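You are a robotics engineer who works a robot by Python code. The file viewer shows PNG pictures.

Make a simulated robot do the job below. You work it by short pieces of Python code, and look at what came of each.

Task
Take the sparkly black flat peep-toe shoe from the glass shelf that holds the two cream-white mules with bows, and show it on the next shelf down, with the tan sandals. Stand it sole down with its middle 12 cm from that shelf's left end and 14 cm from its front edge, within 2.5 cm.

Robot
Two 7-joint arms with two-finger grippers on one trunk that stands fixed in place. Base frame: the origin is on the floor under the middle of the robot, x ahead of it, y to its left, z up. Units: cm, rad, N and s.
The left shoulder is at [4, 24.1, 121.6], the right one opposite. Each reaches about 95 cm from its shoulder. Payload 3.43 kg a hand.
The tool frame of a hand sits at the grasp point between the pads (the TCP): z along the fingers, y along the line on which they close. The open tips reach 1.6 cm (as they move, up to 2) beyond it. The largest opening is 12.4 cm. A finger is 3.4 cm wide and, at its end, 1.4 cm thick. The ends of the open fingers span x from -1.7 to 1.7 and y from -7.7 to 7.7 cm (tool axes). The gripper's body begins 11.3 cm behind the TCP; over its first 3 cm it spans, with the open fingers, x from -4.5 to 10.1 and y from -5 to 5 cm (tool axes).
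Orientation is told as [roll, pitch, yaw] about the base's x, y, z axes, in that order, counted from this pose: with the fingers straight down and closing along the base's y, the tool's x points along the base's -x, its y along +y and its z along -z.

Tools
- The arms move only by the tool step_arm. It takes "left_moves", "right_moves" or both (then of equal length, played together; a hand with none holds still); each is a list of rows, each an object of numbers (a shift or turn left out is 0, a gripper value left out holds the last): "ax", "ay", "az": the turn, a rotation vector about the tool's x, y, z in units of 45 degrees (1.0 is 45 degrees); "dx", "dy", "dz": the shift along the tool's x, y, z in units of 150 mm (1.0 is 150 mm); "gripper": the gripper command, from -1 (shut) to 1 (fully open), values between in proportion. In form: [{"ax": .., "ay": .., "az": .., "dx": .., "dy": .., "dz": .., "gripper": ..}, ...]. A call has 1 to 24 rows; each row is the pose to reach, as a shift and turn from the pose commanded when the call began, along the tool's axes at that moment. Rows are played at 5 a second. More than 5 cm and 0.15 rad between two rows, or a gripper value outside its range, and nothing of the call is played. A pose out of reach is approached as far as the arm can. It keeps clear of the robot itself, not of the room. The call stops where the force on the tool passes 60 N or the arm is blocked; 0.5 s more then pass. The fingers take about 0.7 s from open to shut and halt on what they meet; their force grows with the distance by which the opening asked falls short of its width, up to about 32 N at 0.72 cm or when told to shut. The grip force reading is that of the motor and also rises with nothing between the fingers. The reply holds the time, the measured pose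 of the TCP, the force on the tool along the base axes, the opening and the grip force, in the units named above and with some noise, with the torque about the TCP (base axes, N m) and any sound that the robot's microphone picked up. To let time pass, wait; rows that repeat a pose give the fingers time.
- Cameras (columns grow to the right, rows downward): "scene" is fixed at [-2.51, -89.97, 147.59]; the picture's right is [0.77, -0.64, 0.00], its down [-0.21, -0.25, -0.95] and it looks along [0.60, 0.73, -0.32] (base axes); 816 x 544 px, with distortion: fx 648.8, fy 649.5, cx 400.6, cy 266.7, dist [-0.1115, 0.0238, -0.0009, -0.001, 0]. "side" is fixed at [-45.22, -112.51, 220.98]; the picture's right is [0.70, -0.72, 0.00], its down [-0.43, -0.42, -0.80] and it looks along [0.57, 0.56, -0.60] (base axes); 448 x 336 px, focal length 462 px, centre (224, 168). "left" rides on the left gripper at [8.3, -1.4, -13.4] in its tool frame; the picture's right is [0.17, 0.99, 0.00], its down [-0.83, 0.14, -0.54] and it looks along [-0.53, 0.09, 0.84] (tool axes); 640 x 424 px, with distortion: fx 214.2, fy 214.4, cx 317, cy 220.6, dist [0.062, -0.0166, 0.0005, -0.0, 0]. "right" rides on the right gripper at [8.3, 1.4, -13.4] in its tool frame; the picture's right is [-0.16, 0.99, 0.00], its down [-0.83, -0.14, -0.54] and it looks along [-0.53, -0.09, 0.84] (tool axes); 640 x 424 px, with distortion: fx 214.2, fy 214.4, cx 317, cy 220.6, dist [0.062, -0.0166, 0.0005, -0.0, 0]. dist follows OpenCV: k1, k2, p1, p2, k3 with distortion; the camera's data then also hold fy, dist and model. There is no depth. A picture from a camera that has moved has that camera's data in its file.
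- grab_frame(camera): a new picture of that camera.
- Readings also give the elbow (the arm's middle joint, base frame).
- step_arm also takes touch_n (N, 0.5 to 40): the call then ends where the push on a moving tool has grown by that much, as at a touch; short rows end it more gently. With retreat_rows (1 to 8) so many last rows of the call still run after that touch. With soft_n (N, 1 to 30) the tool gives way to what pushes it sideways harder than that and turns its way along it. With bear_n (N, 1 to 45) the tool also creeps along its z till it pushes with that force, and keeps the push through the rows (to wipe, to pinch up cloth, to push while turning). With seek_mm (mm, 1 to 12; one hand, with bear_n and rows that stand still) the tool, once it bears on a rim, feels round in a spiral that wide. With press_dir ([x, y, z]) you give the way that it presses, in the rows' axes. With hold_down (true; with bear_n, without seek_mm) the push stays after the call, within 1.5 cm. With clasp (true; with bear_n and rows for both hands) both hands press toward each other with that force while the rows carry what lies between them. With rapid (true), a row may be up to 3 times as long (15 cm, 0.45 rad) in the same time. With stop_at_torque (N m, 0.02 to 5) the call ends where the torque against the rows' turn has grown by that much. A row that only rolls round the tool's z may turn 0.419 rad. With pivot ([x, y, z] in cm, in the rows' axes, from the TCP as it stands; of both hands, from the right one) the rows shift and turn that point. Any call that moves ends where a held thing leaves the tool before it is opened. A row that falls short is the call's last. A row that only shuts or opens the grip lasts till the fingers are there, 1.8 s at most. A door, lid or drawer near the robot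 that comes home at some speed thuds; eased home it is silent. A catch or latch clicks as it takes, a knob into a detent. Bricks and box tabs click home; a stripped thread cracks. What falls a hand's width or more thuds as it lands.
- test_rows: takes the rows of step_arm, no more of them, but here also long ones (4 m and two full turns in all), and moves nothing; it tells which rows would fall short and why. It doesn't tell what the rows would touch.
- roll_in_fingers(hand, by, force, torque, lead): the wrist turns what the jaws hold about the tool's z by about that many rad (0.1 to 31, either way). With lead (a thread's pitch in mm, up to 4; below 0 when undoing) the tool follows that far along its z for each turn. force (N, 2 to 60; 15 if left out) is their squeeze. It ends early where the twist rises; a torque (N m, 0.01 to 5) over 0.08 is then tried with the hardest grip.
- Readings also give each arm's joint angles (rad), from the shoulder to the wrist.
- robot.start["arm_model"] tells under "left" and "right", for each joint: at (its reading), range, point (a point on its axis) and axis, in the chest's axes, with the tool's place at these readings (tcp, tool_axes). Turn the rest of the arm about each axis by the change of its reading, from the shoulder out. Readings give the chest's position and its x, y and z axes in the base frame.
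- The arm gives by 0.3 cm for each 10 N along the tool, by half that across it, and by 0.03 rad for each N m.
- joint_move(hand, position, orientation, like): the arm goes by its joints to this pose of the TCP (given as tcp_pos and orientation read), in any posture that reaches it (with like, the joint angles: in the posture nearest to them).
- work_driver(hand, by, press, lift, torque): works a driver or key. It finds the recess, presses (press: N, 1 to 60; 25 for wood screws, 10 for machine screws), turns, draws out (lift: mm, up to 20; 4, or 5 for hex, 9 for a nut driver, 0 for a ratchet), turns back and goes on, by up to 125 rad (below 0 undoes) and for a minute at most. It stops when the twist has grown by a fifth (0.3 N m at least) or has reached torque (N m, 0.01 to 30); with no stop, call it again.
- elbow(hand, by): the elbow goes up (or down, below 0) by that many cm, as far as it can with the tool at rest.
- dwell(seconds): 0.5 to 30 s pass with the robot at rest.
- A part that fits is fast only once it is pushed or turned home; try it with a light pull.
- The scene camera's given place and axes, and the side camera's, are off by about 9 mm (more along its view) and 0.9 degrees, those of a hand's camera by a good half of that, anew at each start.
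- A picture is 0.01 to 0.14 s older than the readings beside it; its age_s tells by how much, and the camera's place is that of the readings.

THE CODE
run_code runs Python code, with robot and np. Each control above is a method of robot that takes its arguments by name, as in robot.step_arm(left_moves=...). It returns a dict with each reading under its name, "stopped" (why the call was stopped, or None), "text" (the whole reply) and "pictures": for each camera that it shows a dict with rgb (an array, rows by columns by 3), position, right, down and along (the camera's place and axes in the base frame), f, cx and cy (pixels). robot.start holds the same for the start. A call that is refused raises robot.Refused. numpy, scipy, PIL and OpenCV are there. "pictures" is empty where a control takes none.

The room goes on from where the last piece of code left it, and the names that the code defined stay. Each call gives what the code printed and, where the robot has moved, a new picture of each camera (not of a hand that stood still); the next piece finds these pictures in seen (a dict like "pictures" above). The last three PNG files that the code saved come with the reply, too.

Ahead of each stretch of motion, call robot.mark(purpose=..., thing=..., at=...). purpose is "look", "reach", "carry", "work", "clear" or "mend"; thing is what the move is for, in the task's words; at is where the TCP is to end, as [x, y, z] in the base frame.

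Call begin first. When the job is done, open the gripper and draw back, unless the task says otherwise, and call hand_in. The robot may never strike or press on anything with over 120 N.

Request:
begin()

```text
The code runs in /workdir/runs/start0.
clock: 0.0
left_tcp_pos: [30.53, 14.94, 135.18]
left_orientation: [0.0, -0.001, 0.0]
left_wrist_force: [-0.2, 0.2, 0.4]
left_torque: [-0.01, -0.01, 0.01]
left_finger_gap: 12.43
left_grasp_force: 0.0
left_joint angles: [2.489, 0.668, -1.513, 1.84, -1.63, 2.478, -2.742]
left_elbow: [22.56, 44.59, 146.1]
right_tcp_pos: [30.95, -14.14, 140.46]
right_orientation: [0.002, -0.002, -0.002]
right_wrist_force: [-0.1, 0.7, 0.4]
right_torque: [-0.01, 0.0, 0.0]
right_finger_gap: 12.4
right_grasp_force: 0.0
right_joint angles: [2.683, 0.581, -1.707, 1.655, -1.578, 2.525, -2.937]
right_elbow: [18.78, -41.45, 150.29]
chest position: [-0.01, -0.06, 121.54]
chest axes: [[1.0, 0.0, 0.0], [0.0, 1.0, 0.0], [0.0, 0.0, 1.0]]
at 0 s; pictures: scene, right, left, side
```

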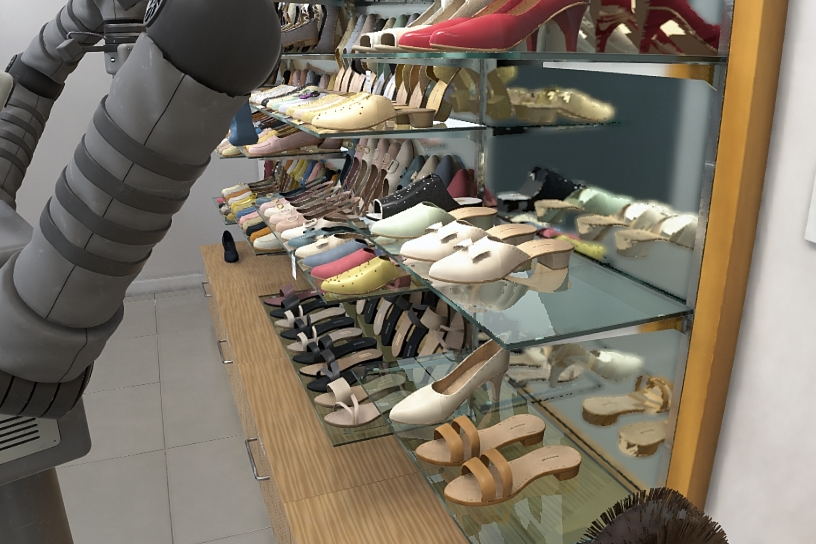

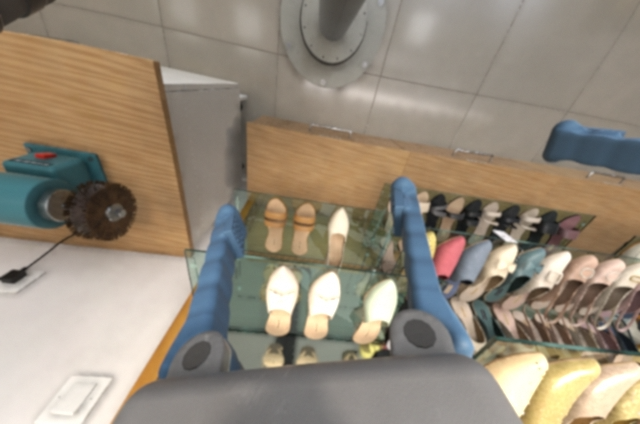

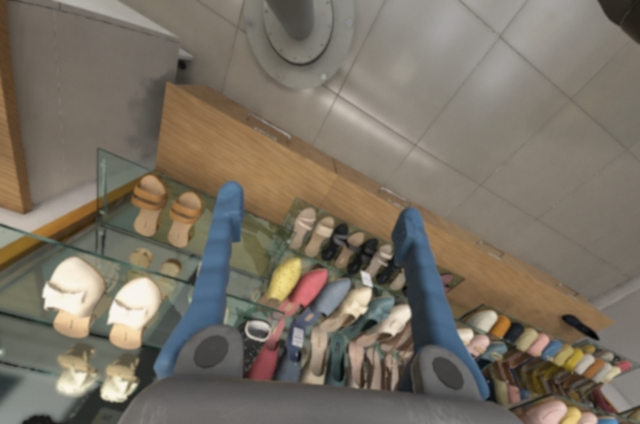

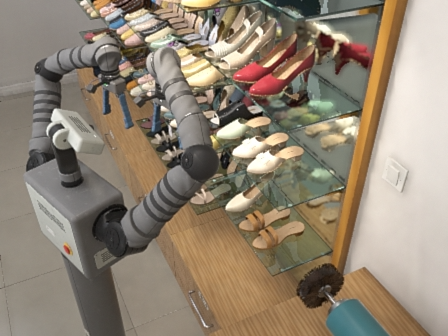

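```python
import cv2, json
from PIL import Image
S=robot.start
print(S.keys())
for k,p in S['pictures'].items():
    print(k,{a:(b if a!='rgb' else b.shape) for a,b in p.items()})
print(S['arm_model'])
def up(p,box,s,name):
    im=Image.fromarray(p['rgb'] if isinstance(p,dict) else p).crop(box)
    im=im.resize((int(im.width*s),int(im.height*s)),Image.BICUBIC); im.save(name)
P0=S['pictures']
up(P0['scene'],(330,130,730,400),3.5,'a.png')
up(P0['scene'],(330,300,730,544),3.5,'b.png')
up(P0['right'],(160,150,480,400),4,'c.png')
```

```text
dict_keys(['stopped', 'text', 'clock', 'left_tcp_pos', 'left_orientation', 'left_wrist_force', 'left_torque', 'left_finger_gap', 'left_grasp_force', 'left_joint angles', 'left_elbow', 'right_tcp_pos', 'right_orientation', 'right_wrist_force', 'right_torque', 'right_finger_gap', 'right_grasp_force', 'right_joint angles', 'right_elbow', 'chest position', 'chest axes', 'pictures', 'arm_model'])
scene {'position': array([ -2.51, -89.97, 147.59]), 'right': array([ 0.7694, -0.6387,  0.    ]), 'down': array([-0.2058, -0.2479, -0.9467]), 'along': array([ 0.6047,  0.7284, -0.3222]), 'f': 648.8, 'cx': 400.6, 'cy': 266.7, 'fy': 649.5, 'dist': array([-0.1115,  0.0238, -0.0009, -0.001 ,  0.    ]), 'model': 'radial', 'age_s': 0.046, 'rgb': (544, 816, 3)}
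right {'position': array([ 22.6 , -12.81, 153.81]), 'right': array([1.669e-01, 9.859e-01, 6.000e-04]), 'down': array([ 0.8297, -0.1409,  0.54  ]), 'along': array([ 0.5326, -0.0897, -0.8416]), 'f': 214.2, 'cx': 317.0, 'cy': 220.6, 'fy': 214.4, 'dist': array([ 0.062 , -0.0166,  0.0005, -0.    ,  0.    ]), 'model': 'radial', 'age_s': 0.041, 'rgb': (424, 640, 3)}
left {'position': array([ 22.23,  13.56, 148.58]), 'right': array([-0.1656,  0.9861, -0.0015]), 'down': array([0.8299, 0.1402, 0.5401]), 'along': array([ 0.5329,  0.0882, -0.8415]), 'f': 214.2, 'cx': 317.0, 'cy': 220.6, 'fy': 214.4, 'dist': array([ 0.062 , -0.0166,  0.0005, -0.    ,  0.    ]), 'model': 'radial', 'age_s': 0.034, 'rgb': (424, 640, 3)}
side {'position': array([ -45.22, -112.51,  220.98]), 'right': array([ 0.6974, -0.7167,  0.    ]), 'down': array([-0.4297, -0.4181, -0.8004]), 'along': array([ 0.5736,  0.5582, -0.5995]), 'f': 461.6, 'cx': 224.0, 'cy': 168.0, 'age_s': 0.035, 'rgb': (336, 448, 3)}
{'left': {'at': [2.48849, 0.66811, -1.51268, 1.83975, -1.63014, 2.47819, -2.74244], 'range': [[-1.15192, 2.96706], [-0.40143, 2.56563], [-2.56563, 2.56563], [0.03491, 2.51327], [-2.86234, 2.86234], [-2.86234, 2.86234], [-3.00197, 3.00197]], 'point': [[4.0, 16.84, 0.0], [4.0, 24.13, 0.0], [9.24, 30.93, 6.85], [22.5, 44.37, 24.48], [26.25, 35.79, 30.43], [30.57, 14.97, 38.17], [30.57, 14.96, 32.67]], 'axis': [[0.0, -1.0, 0.0], [-0.7942, 0.0, 0.6077], [-0.477, -0.6196, -0.6234], [0.8147, -0.0457, -0.578], [-0.191, 0.9201, -0.3419], [0.3359, 0.7988, 0.4991], [-0.0001, 0.0014, 1.0]], 'slides': [False, False, False, False, False, False, False], 'tcp': [30.57, 14.94, 13.67], 'tool_axes': [[-1.0, -0.0009, -0.0001], [-0.0009, 1.0, -0.0014], [0.0001, -0.0014, -1.0]]}, 'right': {'at': [2.68257, 0.58067, -1.70746, 1.65387,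 -1.57795, 2.52567, -2.93721], 'range': [[-1.15192, 2.96706], [-0.40143, 2.56563], [-2.56563, 2.56563], [0.03491, 2.51327], [-2.86234, 2.86234], [-2.86234, 2.86234], [-3.00197, 3.00197]], 'point': [[4.0, -16.83, 0.0], [4.0, -24.12, 0.0], [8.07, -30.15, 8.24], [18.7, -41.63, 28.79], [23.47, -33.85, 35.1], [30.96, -14.14, 43.31], [30.96, -14.13, 37.81]], 'axis': [[0.0, -1.0, 0.0], [0.8965, 0.0, -0.4431], [0.3705, -0.5485, 0.7496], [-0.855, 0.1139, 0.5059], [0.3309, 0.871, 0.3631], [-0.175, 0.8487, -0.499], [0.0001, 0.0014, -1.0]], 'slides': [False, False, False, False, False, False, False], 'tcp': [30.96, -14.11, 18.81], 'tool_axes': [[-1.0, 0.0009, -0.0001], [0.0009, 1.0, 0.0014], [0.0001, 0.0014, -1.0]]}}
at 0 s; pictures: a.png, b.png, c.png
```

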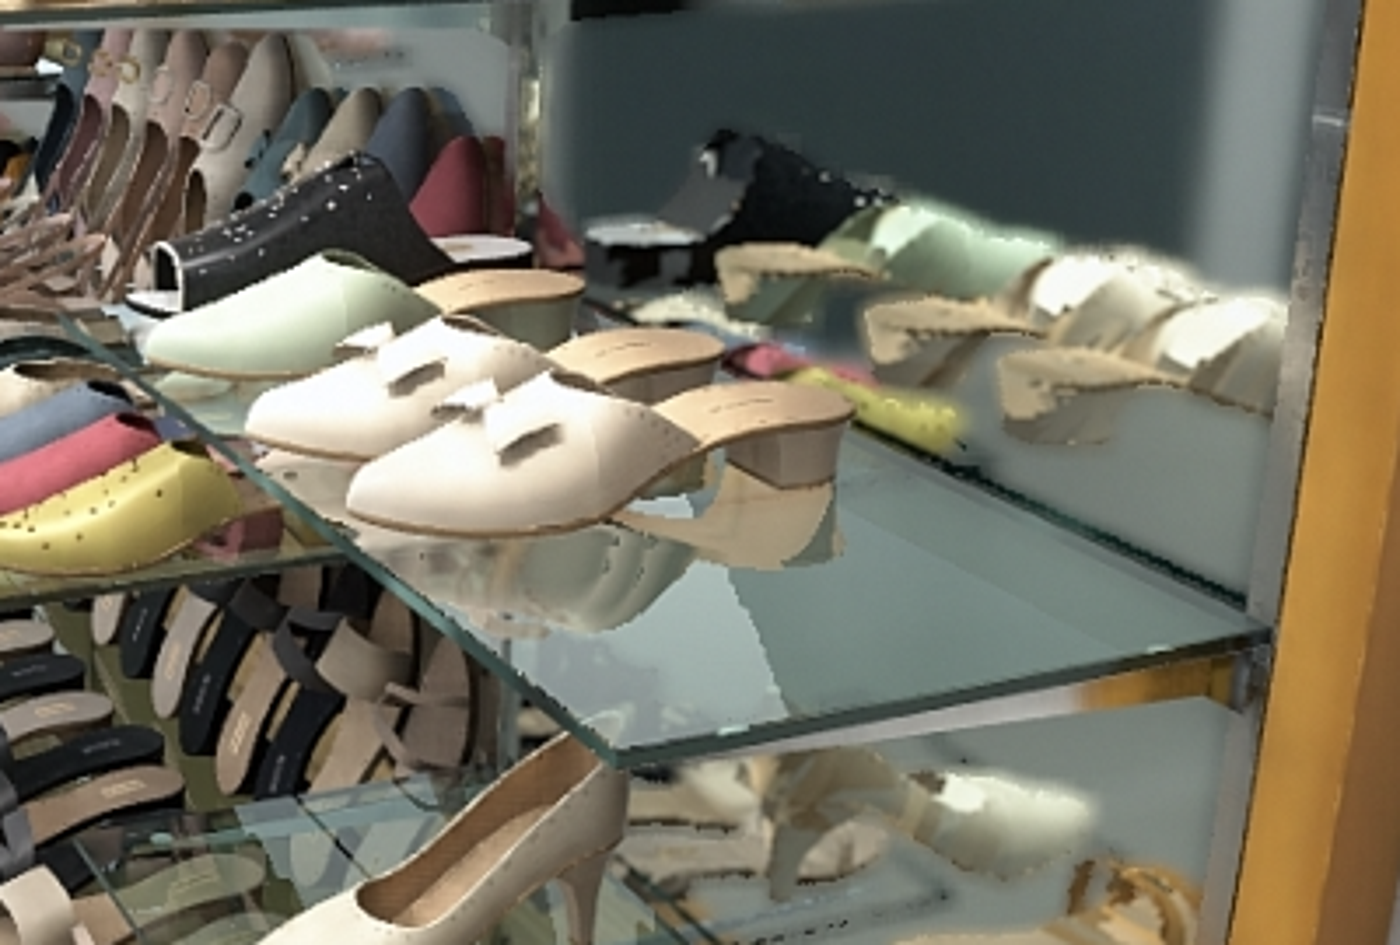

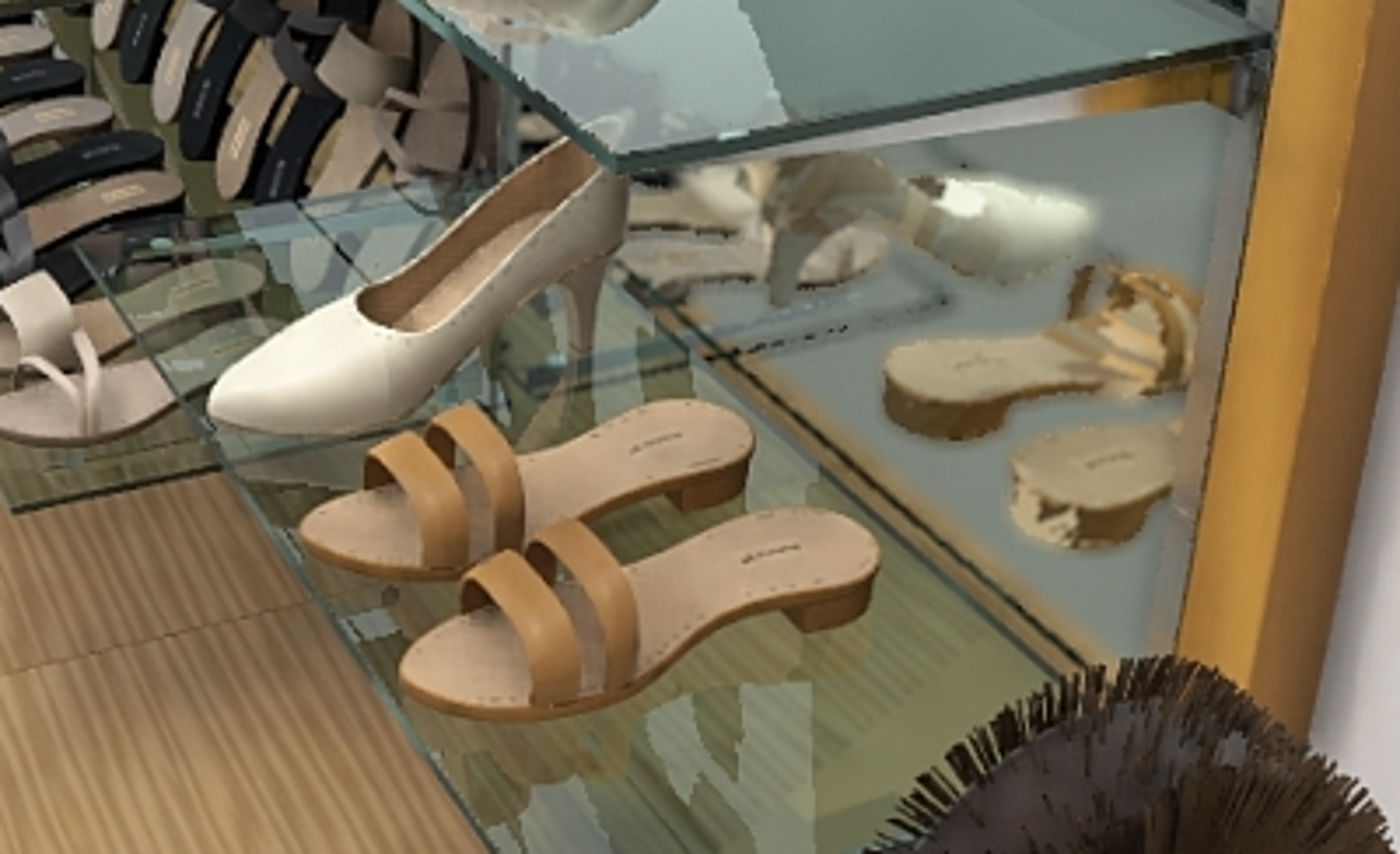

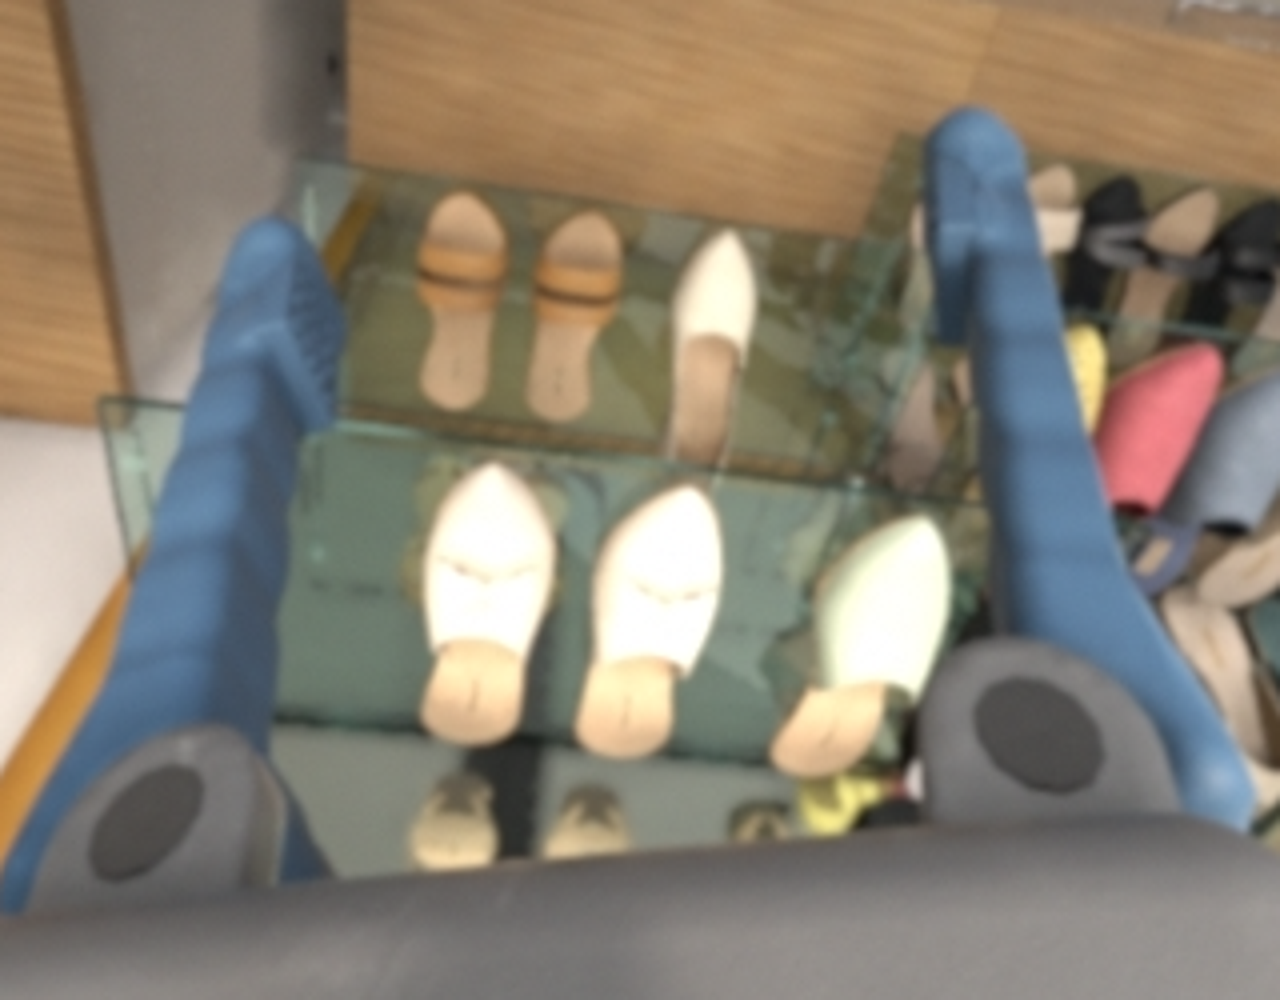

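```python
def avg(cam,n=6):
    ps=[robot.grab_frame(camera=cam)['pictures'][cam] for i in range(n)]
    p=dict(ps[-1]); p['rgb']=np.mean([q['rgb'].astype(float) for q in ps],0).round().astype(np.uint8)
    return p
A0={c:avg(c) for c in ['scene','left','right','side']}
up(A0['left'],(0,130,330,410),4,'a.png')
up(A0['side'],(170,60,370,290),5,'b.png')
up(A0['scene'],(330,150,510,270),8,'c.png')
```

```text
at 0 s; pictures: a.png, b.png, c.png
```

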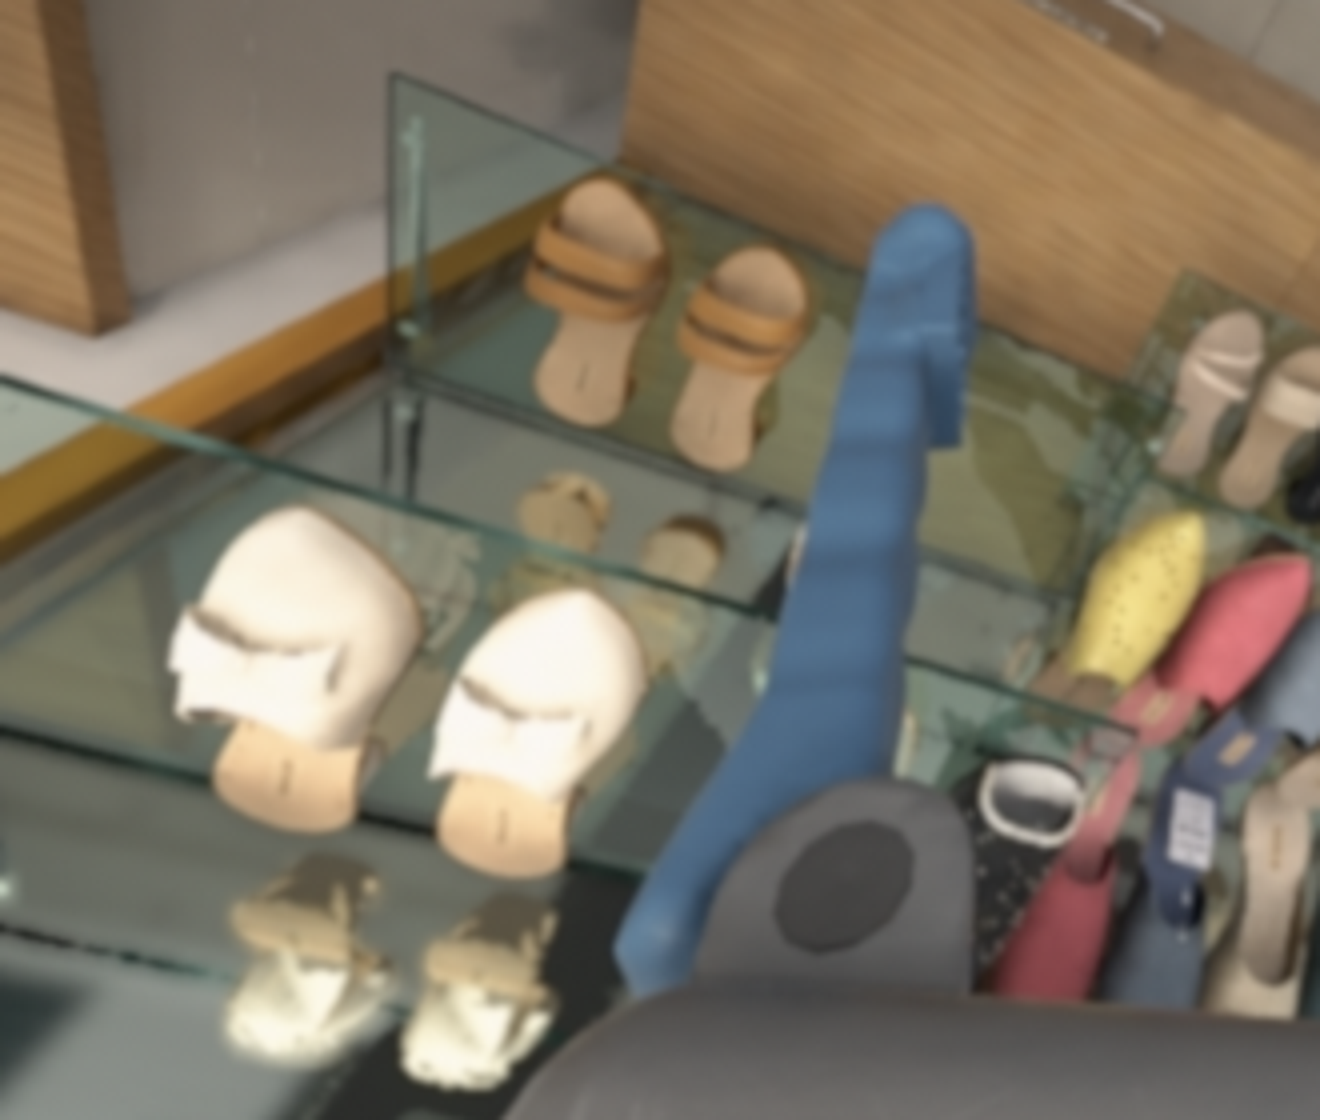

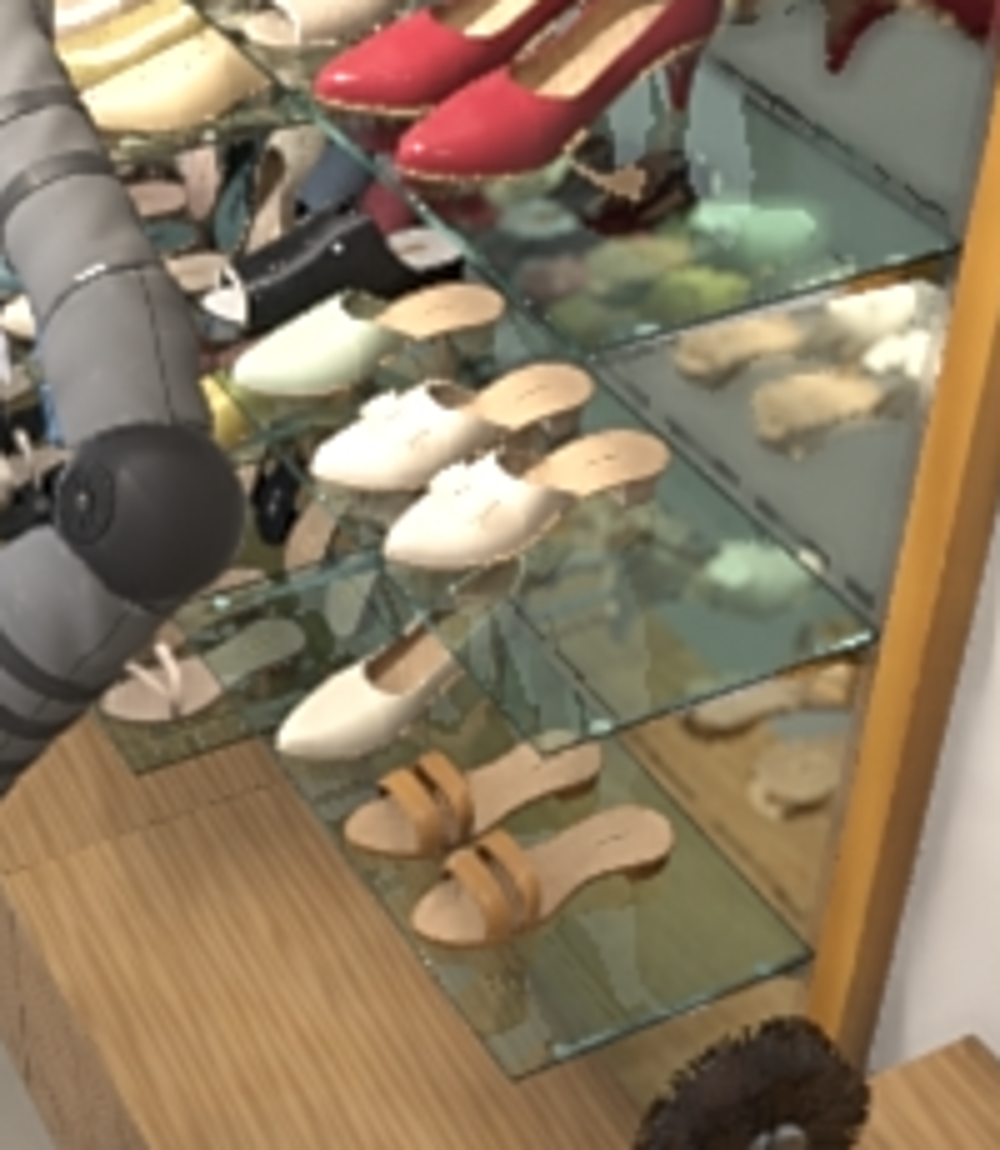

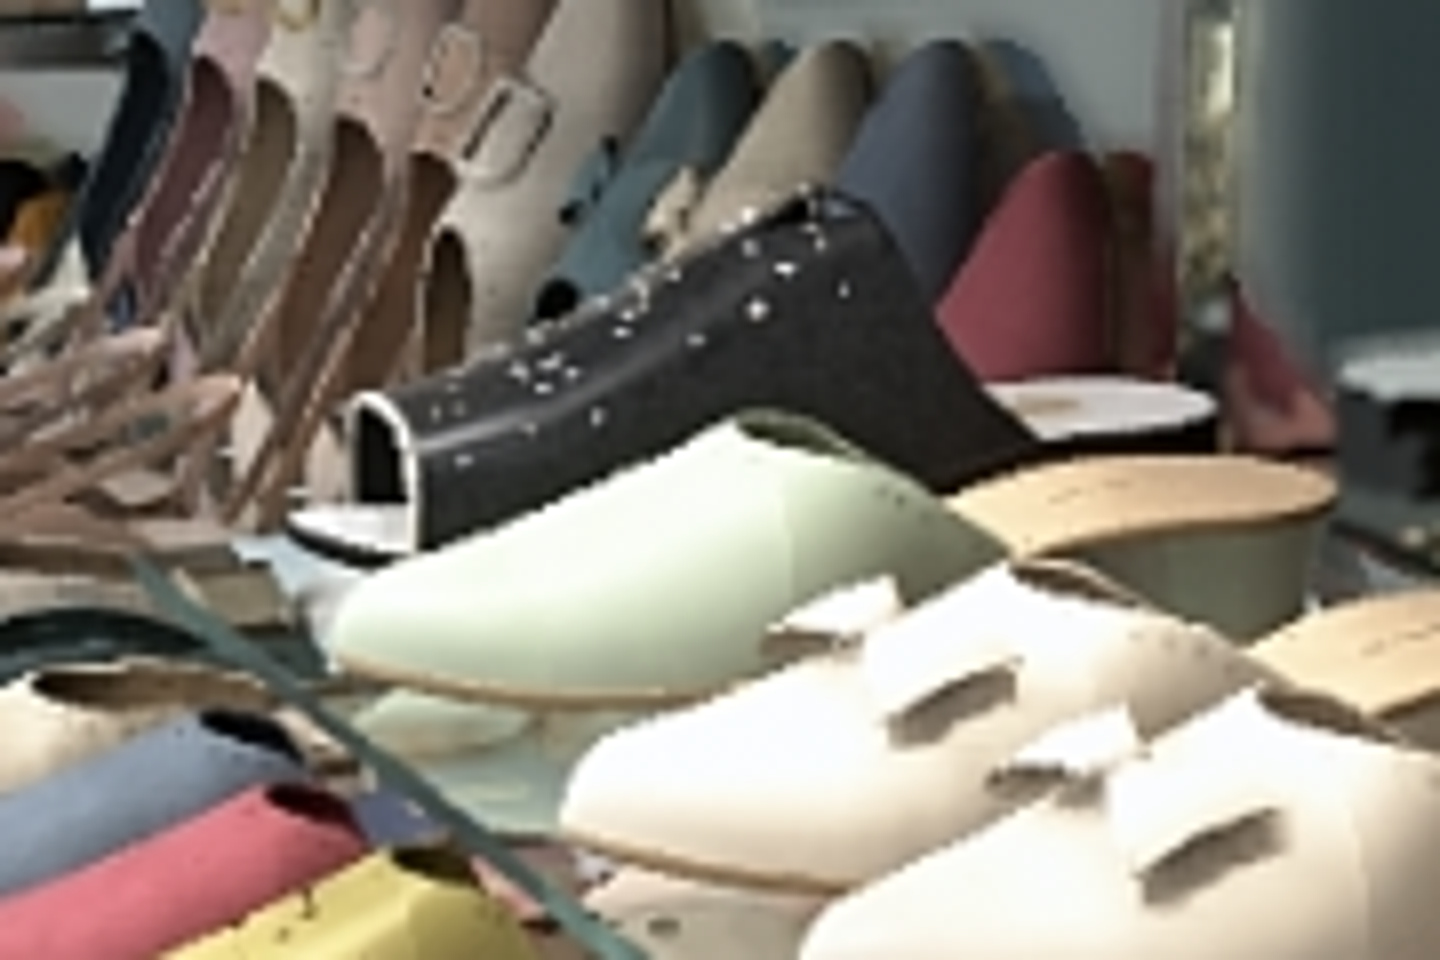

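```python
from scipy.spatial.transform import Rotation as Rot
from scipy.optimize import least_squares
def camRT(p,d=None):
    R=np.array([p['right'],p['down'],p['along']]).T
    u,s,vt=np.linalg.svd(R); R=u@vt
    t=np.array(p['position'],float)
    if d is not None:
        t=t+R@d[:3]; R=R@Rot.from_rotvec(d[3:]).as_matrix()
    return R,t
def KD(p):
    return np.array([[p['f'],0,p['cx']],[0,p.get('fy',p['f']),p['cy']],[0,0,1.]]),np.array(p.get('dist',np.zeros(5)),float)
def proj(p,X,d=None):
    R,t=camRT(p,d); K,D=KD(p)
    Xc=(np.atleast_2d(X)-t)@R
    x=Xc[:,0]/Xc[:,2]; y=Xc[:,1]/Xc[:,2]; r2=x*x+y*y
    k=1+D[0]*r2+D[1]*r2*r2
    xd=x*k+2*D[2]*x*y+D[3]*(r2+2*x*x); yd=y*k+D[2]*(r2+2*y*y)+2*D[3]*x*y
    return np.c_[K[0,0]*xd+K[0,2],K[1,1]*yd+K[1,2]]
def ray(p,uv,d=None):
    R,t=camRT(p,d); K,D=KD(p)
    n=cv2.undistortPointsIter(np.array([[uv]],float),K,D,None,None,(3,100,1e-9))[0,0]
    v=R@np.r_[n,1]; return t,v/np.linalg.norm(v)
def onplane(p,uv,val,d=None,ax=2):
    t,v=ray(p,uv,d); return t+v*(val-t[ax])/v[ax]
def tri(rs):
    A=sum(np.eye(3)-np.outer(v,v) for t,v in rs); b=sum((np.eye(3)-np.outer(v,v))@t for t,v in rs)
    return np.linalg.solve(A,b)
V={k:(A0[k],k) for k in A0}
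obs={
'm1toe':dict(scene=(429.4,275.7),right=(282.5,265.5),left=(75,256.3),side=(247,170.4)),
'm2toe':dict(scene=(400.3,252.9),right=(333,270.8),left=(145.8,277),side=(232.2,154)),
'gtoe':dict(scene=(370.9,232.3),right=(391.3,278.5),side=(216.6,135.6)),
'UFR':dict(scene=(505.7,344.9),right=(185.5,249.5),side=(279,211)),
'LFR':dict(left=(98.3,148.3),right=(235,189.5),side=(273,275.6)),
'LFL':dict(scene=(351.4,370.6),left=(296.3,232)),
'UFL':dict(scene=(346.9,219.4),left=(284.3,313)),
's1toe':dict(scene=(444.3,492),right=(275.8,197.8),left=(149.5,174),side=(252.4,244)),
's2toe':dict(scene=(415.7,451.4),right=(308,202.5),left=(192,191.3),side=(239,226)),
'ptoe':dict(scene=(389.4,416.6),right=(342.5,207.3),side=(225.2,209)),
's1logo':dict(scene=(550,457.7),right=(274.3,241.5),left=(146,224.3),side=(292.4,228)),
's2logo':dict(scene=(517.1,426.3),right=(299.8,245),left=(178.3,235.5)),
'm1logo':dict(scene=(539.4,245.7),right=(278.8,323.8),left=(71.5,324),side=(289.6,152.2)),
'm2logo':dict(scene=(507.1,229.7),right=(317,327),left=(125.8,336),side=(276.6,138.6)),
}
cams=['scene','side','left','right']
def BA(obs,verbose=True):
    names=list(obs)
    X0=np.array([tri([ray(V[c][0],uv) for c,uv in obs[n].items()]) for n in names])
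    sg={'scene':(0.6,0.009),'side':(0.6,0.009),'left':(0.3,0.005),'right':(0.3,0.005)}
    def f(x):
        D={c:x[6*i:6*i+6] for i,c in enumerate(cams)}; X=x[24:].reshape(-1,3); r=[]
        for c in cams: r+=list(D[c][:3]/sg[c][0])+list(D[c][3:]/sg[c][1])
        for n,Xi in zip(names,X):
            for c,uv in obs[n].items():
                r+=list((proj(V[c][0],Xi,D[V[c][1]])[0]-uv)/(1.2 if 'toe' in n else 0.7))
        return np.array(r)
    s=least_squares(f,np.r_[np.zeros(24),X0.ravel()],loss='soft_l1')
    D={c:s.x[6*i:6*i+6] for i,c in enumerate(cams)}; X=dict(zip(names,s.x[24:].reshape(-1,3)))
    if verbose:
        for c in cams: print(c,D[c].round(4))
        for n in names: print(n,X[n].round(1),{c:(proj(V[c][0],X[n],D[V[c][1]])[0]-uv).round(1).tolist() for c,uv in obs[n].items()})
    return D,X
np.set_printoptions(suppress=True,linewidth=160)
D,X=BA(obs)
```

```text
scene [-0.2578  0.1138 -0.3604  0.0129  0.0054  0.0035]
side [ 0.0248  0.0914  0.0248 -0.0083  0.0008 -0.0074]
left [-0.2229 -0.0946  0.0589  0.0007 -0.0021  0.0008]
right [ 0.3816  0.1428 -0.0615  0.0009  0.0056 -0.003 ]
m1toe [ 56.5 -25.7 117.7] {'scene': [0.0, -0.1], 'right': [1.1, -0.0], 'left': [-0.3, -0.0], 'side': [0.4, 0.9]}
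m2toe [ 60.3 -14.7 117.8] {'scene': [-0.5, 0.2], 'right': [-0.1, 0.7], 'left': [0.1, 0.1], 'side': [0.4, 0.5]}
gtoe [ 65.   -1.1 117.6] {'scene': [0.2, -0.2], 'right': [0.1, 0.0], 'side': [-0.3, 0.6]}
UFR [ 49.4 -46.4 116.3] {'scene': [-0.1, 0.2], 'right': [-0.1, 0.4], 'side': [-0.1, -0.3]}
LFR [ 49.8 -46.4  82.8] {'left': [0.1, 0.4], 'right': [-0.4, -0.2], 'side': [-0.2, 0.0]}
LFL [69.9 13.2 83. ] {'scene': [0.1, -0.1], 'left': [0.1, -0.2]}
UFL [ 69.8  13.2 116.5] {'scene': [0.0, -0.0], 'left': [0.0, -0.0]}
s1toe [ 54.1 -32.2  85.6] {'scene': [-0.2, -0.2], 'right': [-0.4, -0.0], 'left': [0.2, 0.4], 'side': [0.2, 1.1]}
s2toe [ 58.1 -21.2  85.3] {'scene': [-0.3, 0.1], 'right': [0.2, 0.2], 'left': [-0.2, 0.6], 'side': [0.0, 0.7]}
ptoe [62.3 -9.1 84.8] {'scene': [-0.1, 0.0], 'right': [-0.0, 0.0], 'side': [0.1, -0.1]}
s1logo [ 72.8 -37.6  85.9] {'scene': [0.0, 0.1], 'right': [0.4, 0.0], 'left': [-0.2, -0.2], 'side': [0.0, -0.5]}
s2logo [ 76.  -27.8  86. ] {'scene': [0.1, -0.1], 'right': [0.3, -0.3], 'left': [-0.1, -0.1]}
m1logo [ 74.5 -31.  120. ] {'scene': [0.1, -0.3], 'right': [0.3, -0.4], 'left': [-0.1, -0.3], 'side': [0.4, -0.2]}
m2logo [ 78.  -21.4 119.9] {'scene': [0.1, 0.0], 'right': [-0.2, 0.2], 'left': [0.1, -0.1], 'side': [-0.4, -0.1]}
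at 0 s; pictures: none, as the robot has not moved
```

```python
O=np.array([69.85,13.2,0.]); e=(X['UFL']-X['UFR']+X['LFL']-X['LFR']); e[2]=0; e/=np.linalg.norm(e)
n_=np.array([e[1],-e[0],0]); print(e,n_,np.degrees(np.arctan2(n_[1],n_[0])))
RS=np.array([n_,e,[0,0,1]]).T   # shelf axes: a depth, b to the left, z
def toS(P): return (np.asarray(P)-O)@RS
def toB(s): return np.asarray(s,float)@RS.T+O
for k in X: print(k,toS(X[k]).round(1))
def T(**kw):
    P=tri([ray(V[c][0],uv,D[V[c][1]]) for c,uv in kw.items()])
    return toS(P).round(1),{c:(proj(V[c][0],P,D[V[c][1]])[0]-uv).round(1).tolist() for c,uv in kw.items()}
def Z(c,uv,z): return toS(onplane(V[c][0],uv,z,D[V[c][1]])).round(1)
def PS(c,uv,ax,val):
    t,v=ray(V[c][0],uv,D[V[c][1]]); t=toS(t); v=v@RS; return (t+v*(val-t[ax])/v[ax]).round(1)
sc=lambda u,v:(330+u/8,150+v/8); sd=lambda u,v:(170+u/5,60+v/5); lf=lambda u,v:(u/4,130+v/4)
print('toe',T(scene=sc(287,518),side=sd(203,303),left=lf(1040,760)))
print('arch top',T(scene=sc(372,396),side=sd(226,271),left=lf(1030,840)))
print('heel',T(scene=sc(1215,400),side=sd(466,243)))
print('top',T(scene=sc(815,192),side=sd(345,207)))
print('upper back right',Z('scene',(330+1268/3.5,130+622/3.5),116.4),Z('side',sd(875,632),116.4),Z('side',sd(812,955),82.9))
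print('top shelf FR',T(scene=(497,56),side=sd(585,358)), PS('side',sd(585,358),1,-63),PS('scene',(725,58),1,-63))
up(A0['scene'],(200,0,740,200),2.8,'a.png')
up(A0['scene'],(240,200,520,460),4.5,'b.png')
up(A0['left'],(220,180,480,390),5,'c.png')
```

```text
[0.32160793 0.94687293 0.        ] [ 0.94687293 -0.32160793  0.        ] -18.760193559701637
m1toe [ -0.1 -41.1 117.7]
m2toe [ -0.1 -29.5 117.8]
gtoe [ -0.  -15.1 117.6]
UFR [ -0.2 -63.  116.3]
LFR [  0.2 -62.9  82.8]
LFL [ 0.  0. 83.]
UFL [ -0.   -0.1 116.5]
s1toe [ -0.3 -48.1  85.6]
s2toe [ -0.1 -36.4  85.3]
ptoe [  0.  -23.6  84.8]
s1logo [ 19.2 -47.1  85.9]
s2logo [ 19.1 -36.9  86. ]
m1logo [ 18.6 -40.3 120. ]
m2logo [ 18.9 -30.1 119.9]
toe (array([  2.4,  -4.8, 118.4]), {'scene': [-0.2, -0.7], 'side': [0.2, 0.6], 'left': [0.3, 0.5]})
arch top (array([  5. ,  -3.8, 120.9]), {'scene': [0.1, -0.3], 'side': [0.1, -0.6], 'left': [0.1, -1.7]})
heel (array([ 26.2,  -7.6, 119.9]), {'scene': [0.3, -0.1], 'side': [-0.2, 0.0]})
top (array([ 15.3,  -6.3, 125.6]), {'scene': [-1.6, 0.4], 'side': [0.8, -0.2]})
upper back right [ 28.5 -62.6 116.4] [ 27.6 -62.7 116.4] [ 28.1 -63.   82.9]
top shelf FR (array([ -1.7, -63.1, 147.9]), {'scene': [10.7, -1.9], 'side': [-3.7, 0.4]}) [ -0.3 -63.  147.6] [ 28.  -63.  148.1]
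at 0 s; pictures: a.png, b.png, c.png
```

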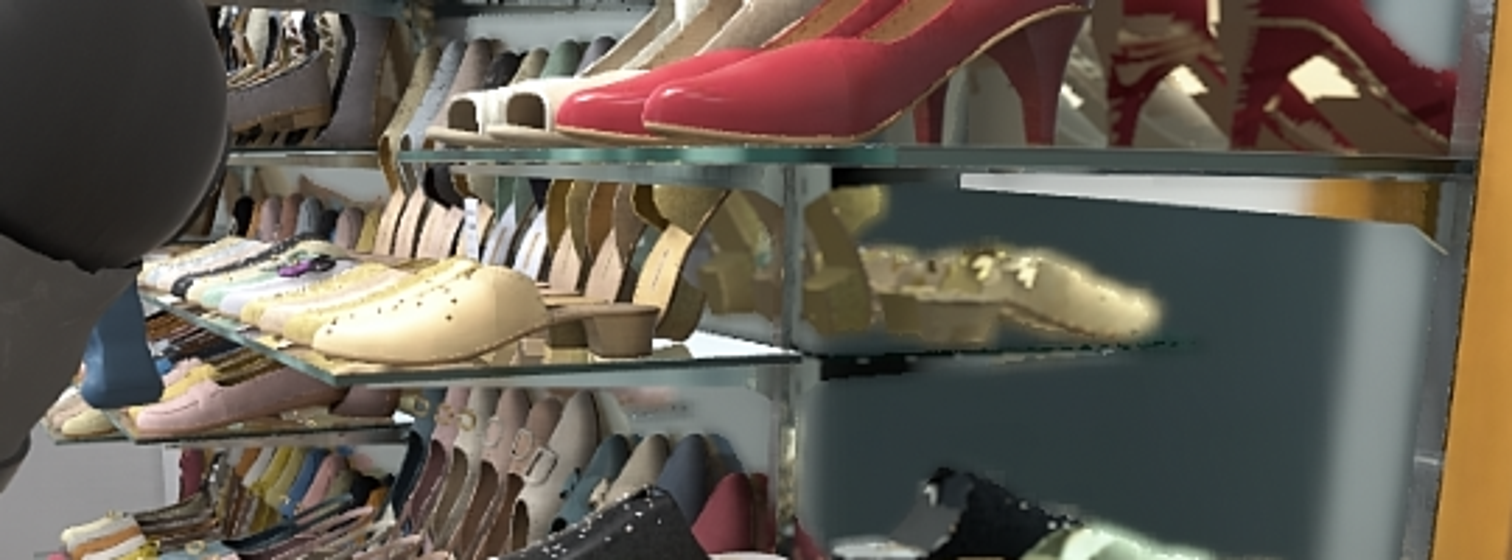

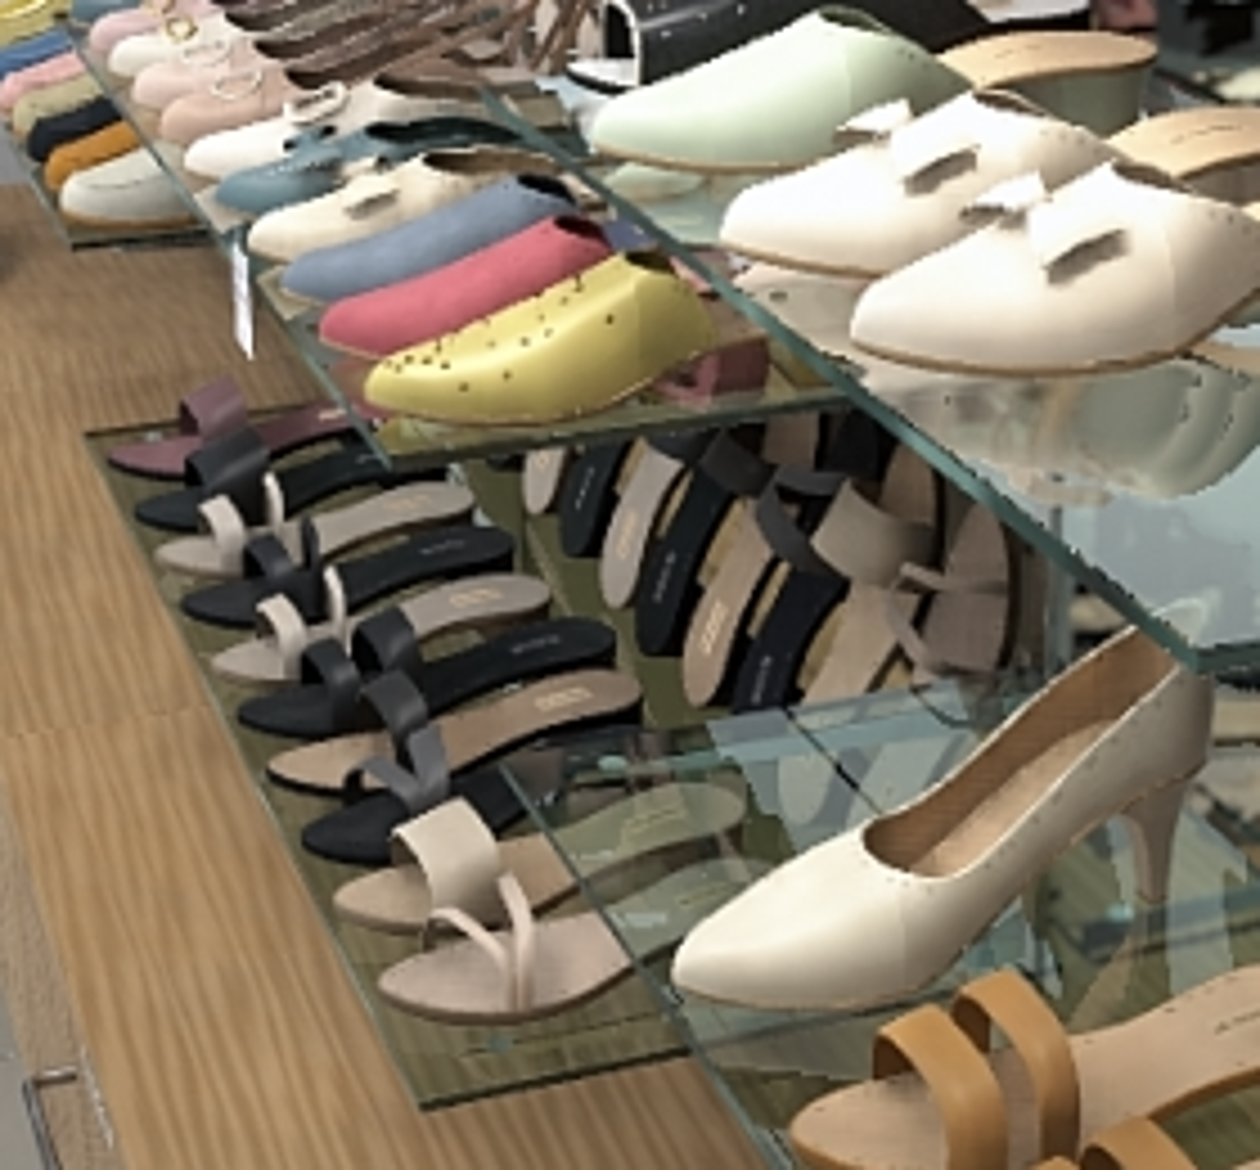

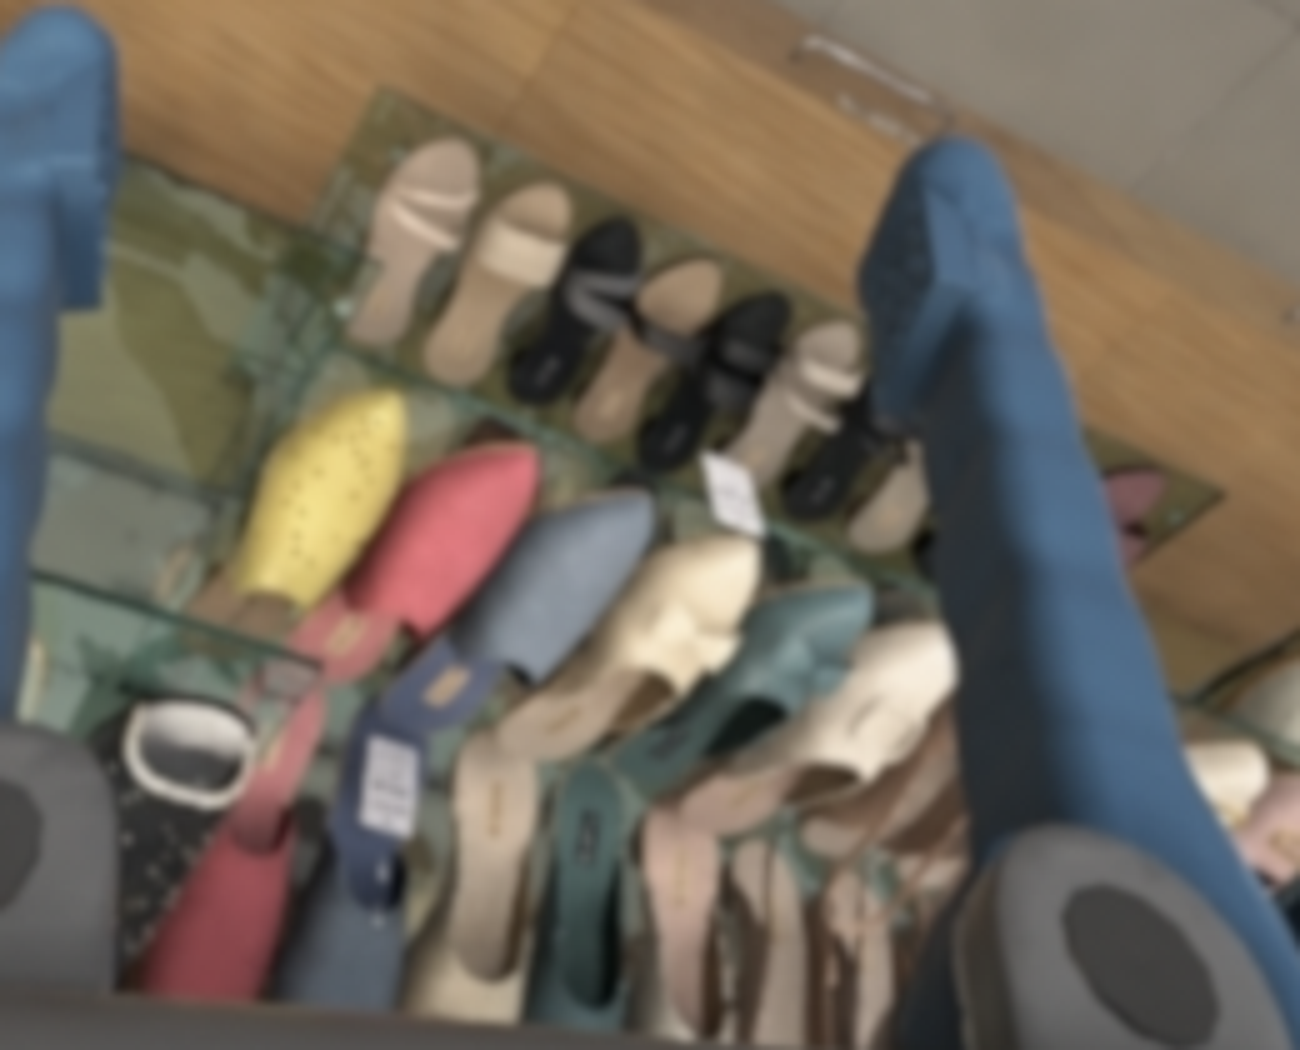

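```python
sb=lambda u,v:(240+u/4.5,200+v/4.5); lc=lambda u,v:(220+u/5,180+v/5); sa=lambda u,v:(200+u/2.8,v/2.8)
print('N low FR',T(scene=sb(422,1107),left=lc(383,88),side=sd(137,772)))
print('N mid FR',T(scene=sb(388,463),left=lc(333,345)))
print('yellow toe',T(scene=sb(365,385),left=lc(398,392)))
print('N up FR',T(scene=sa(335,378),right=(494,338)))
for b in (0,1,2): print(PS('scene',sa(335,378),1,b),PS('scene',sa(800,357),1,b))
print('top FL',PS('scene',sa(402,155),1,0))
print('bracket top shelf',PS('scene',sa(780,200),1,-2),PS('scene',sa(780,405),1,2))
rt=lambda u,v:(160+u/4,150+v/4)
for uv in [(950,580),(945,630),(918,700),(818,610),(815,670),(772,755),(810,776),(860,750)]:
    print(uv,Z('right',rt(*uv),118),Z('right',rt(*uv),120))
print('pump')
for uv in [(757,290),(745,360),(675,320),(725,460),(668,455)]:
    print(uv,Z('right',rt(*uv),85),Z('right',rt(*uv),92))
up(A0['right'],(330,200,640,424),4.5,'a.png')
```

```text
N low FR (array([-5.3, -3.9, 67.5]), {'scene': [1.3, 0.3], 'left': [-0.2, -0.1], 'side': [-0.6, -0.2]})
N mid FR (array([ -5.9,  -4.1, 101.1]), {'scene': [0.5, -0.5], 'left': [0.2, -0.5]})
yellow toe (array([ -5.9,   0.1, 103.2]), {'scene': [-0.3, 0.3], 'left': [-0.1, 0.3]})
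N up FR (array([ -6.4,  -5.6, 134.1]), {'scene': [-0.1, 0.1], 'right': [0.0, 0.1]})
[ -5.    0.  133.4] [ 30.6   0.  133.5]
[ -4.7   1.  133.3] [ 31.2   1.  133.3]
[ -4.5   2.  133.2] [ 31.7   2.  133.2]
top FL [  0.1  -0.  148. ]
bracket top shelf [ 27.5  -2.  144.9] [ 30.1   2.  129.7]
(950, 580) [  5.  -11.9 118. ] [  2.7 -13.4 120. ]
(945, 630) [  9.7 -10.4 118. ] [  7.2 -12.  120. ]
(918, 700) [ 17.5  -9.6 118. ] [ 14.5 -11.2 120. ]
(818, 610) [  9.2 -19.2 118. ] [  6.7 -20.3 120. ]
(815, 670) [ 15.4 -17.6 118. ] [ 12.5 -18.8 120. ]
(772, 755) [ 26. -18. 118.] [ 22.5 -19.2 120. ]
(810, 776) [ 28.2 -14.4 118. ] [ 24.6 -15.8 120. ]
(860, 750) [ 24.2 -11.7 118. ] [ 20.8 -13.3 120. ]
pump
(757, 290) [  6.  -19.6  85. ] [  1.7 -21.6  92. ]
(745, 360) [ 14.4 -18.7  85. ] [  9.3 -20.8  92. ]
(675, 320) [ 10.7 -26.6  85. ] [  6.  -27.9  92. ]
(725, 460) [ 28.2 -17.6  85. ] [ 21.7 -19.8  92. ]
(668, 455) [ 28.5 -23.9  85. ] [ 21.9 -25.5  92. ]
at 0 s; pictures: a.png
```

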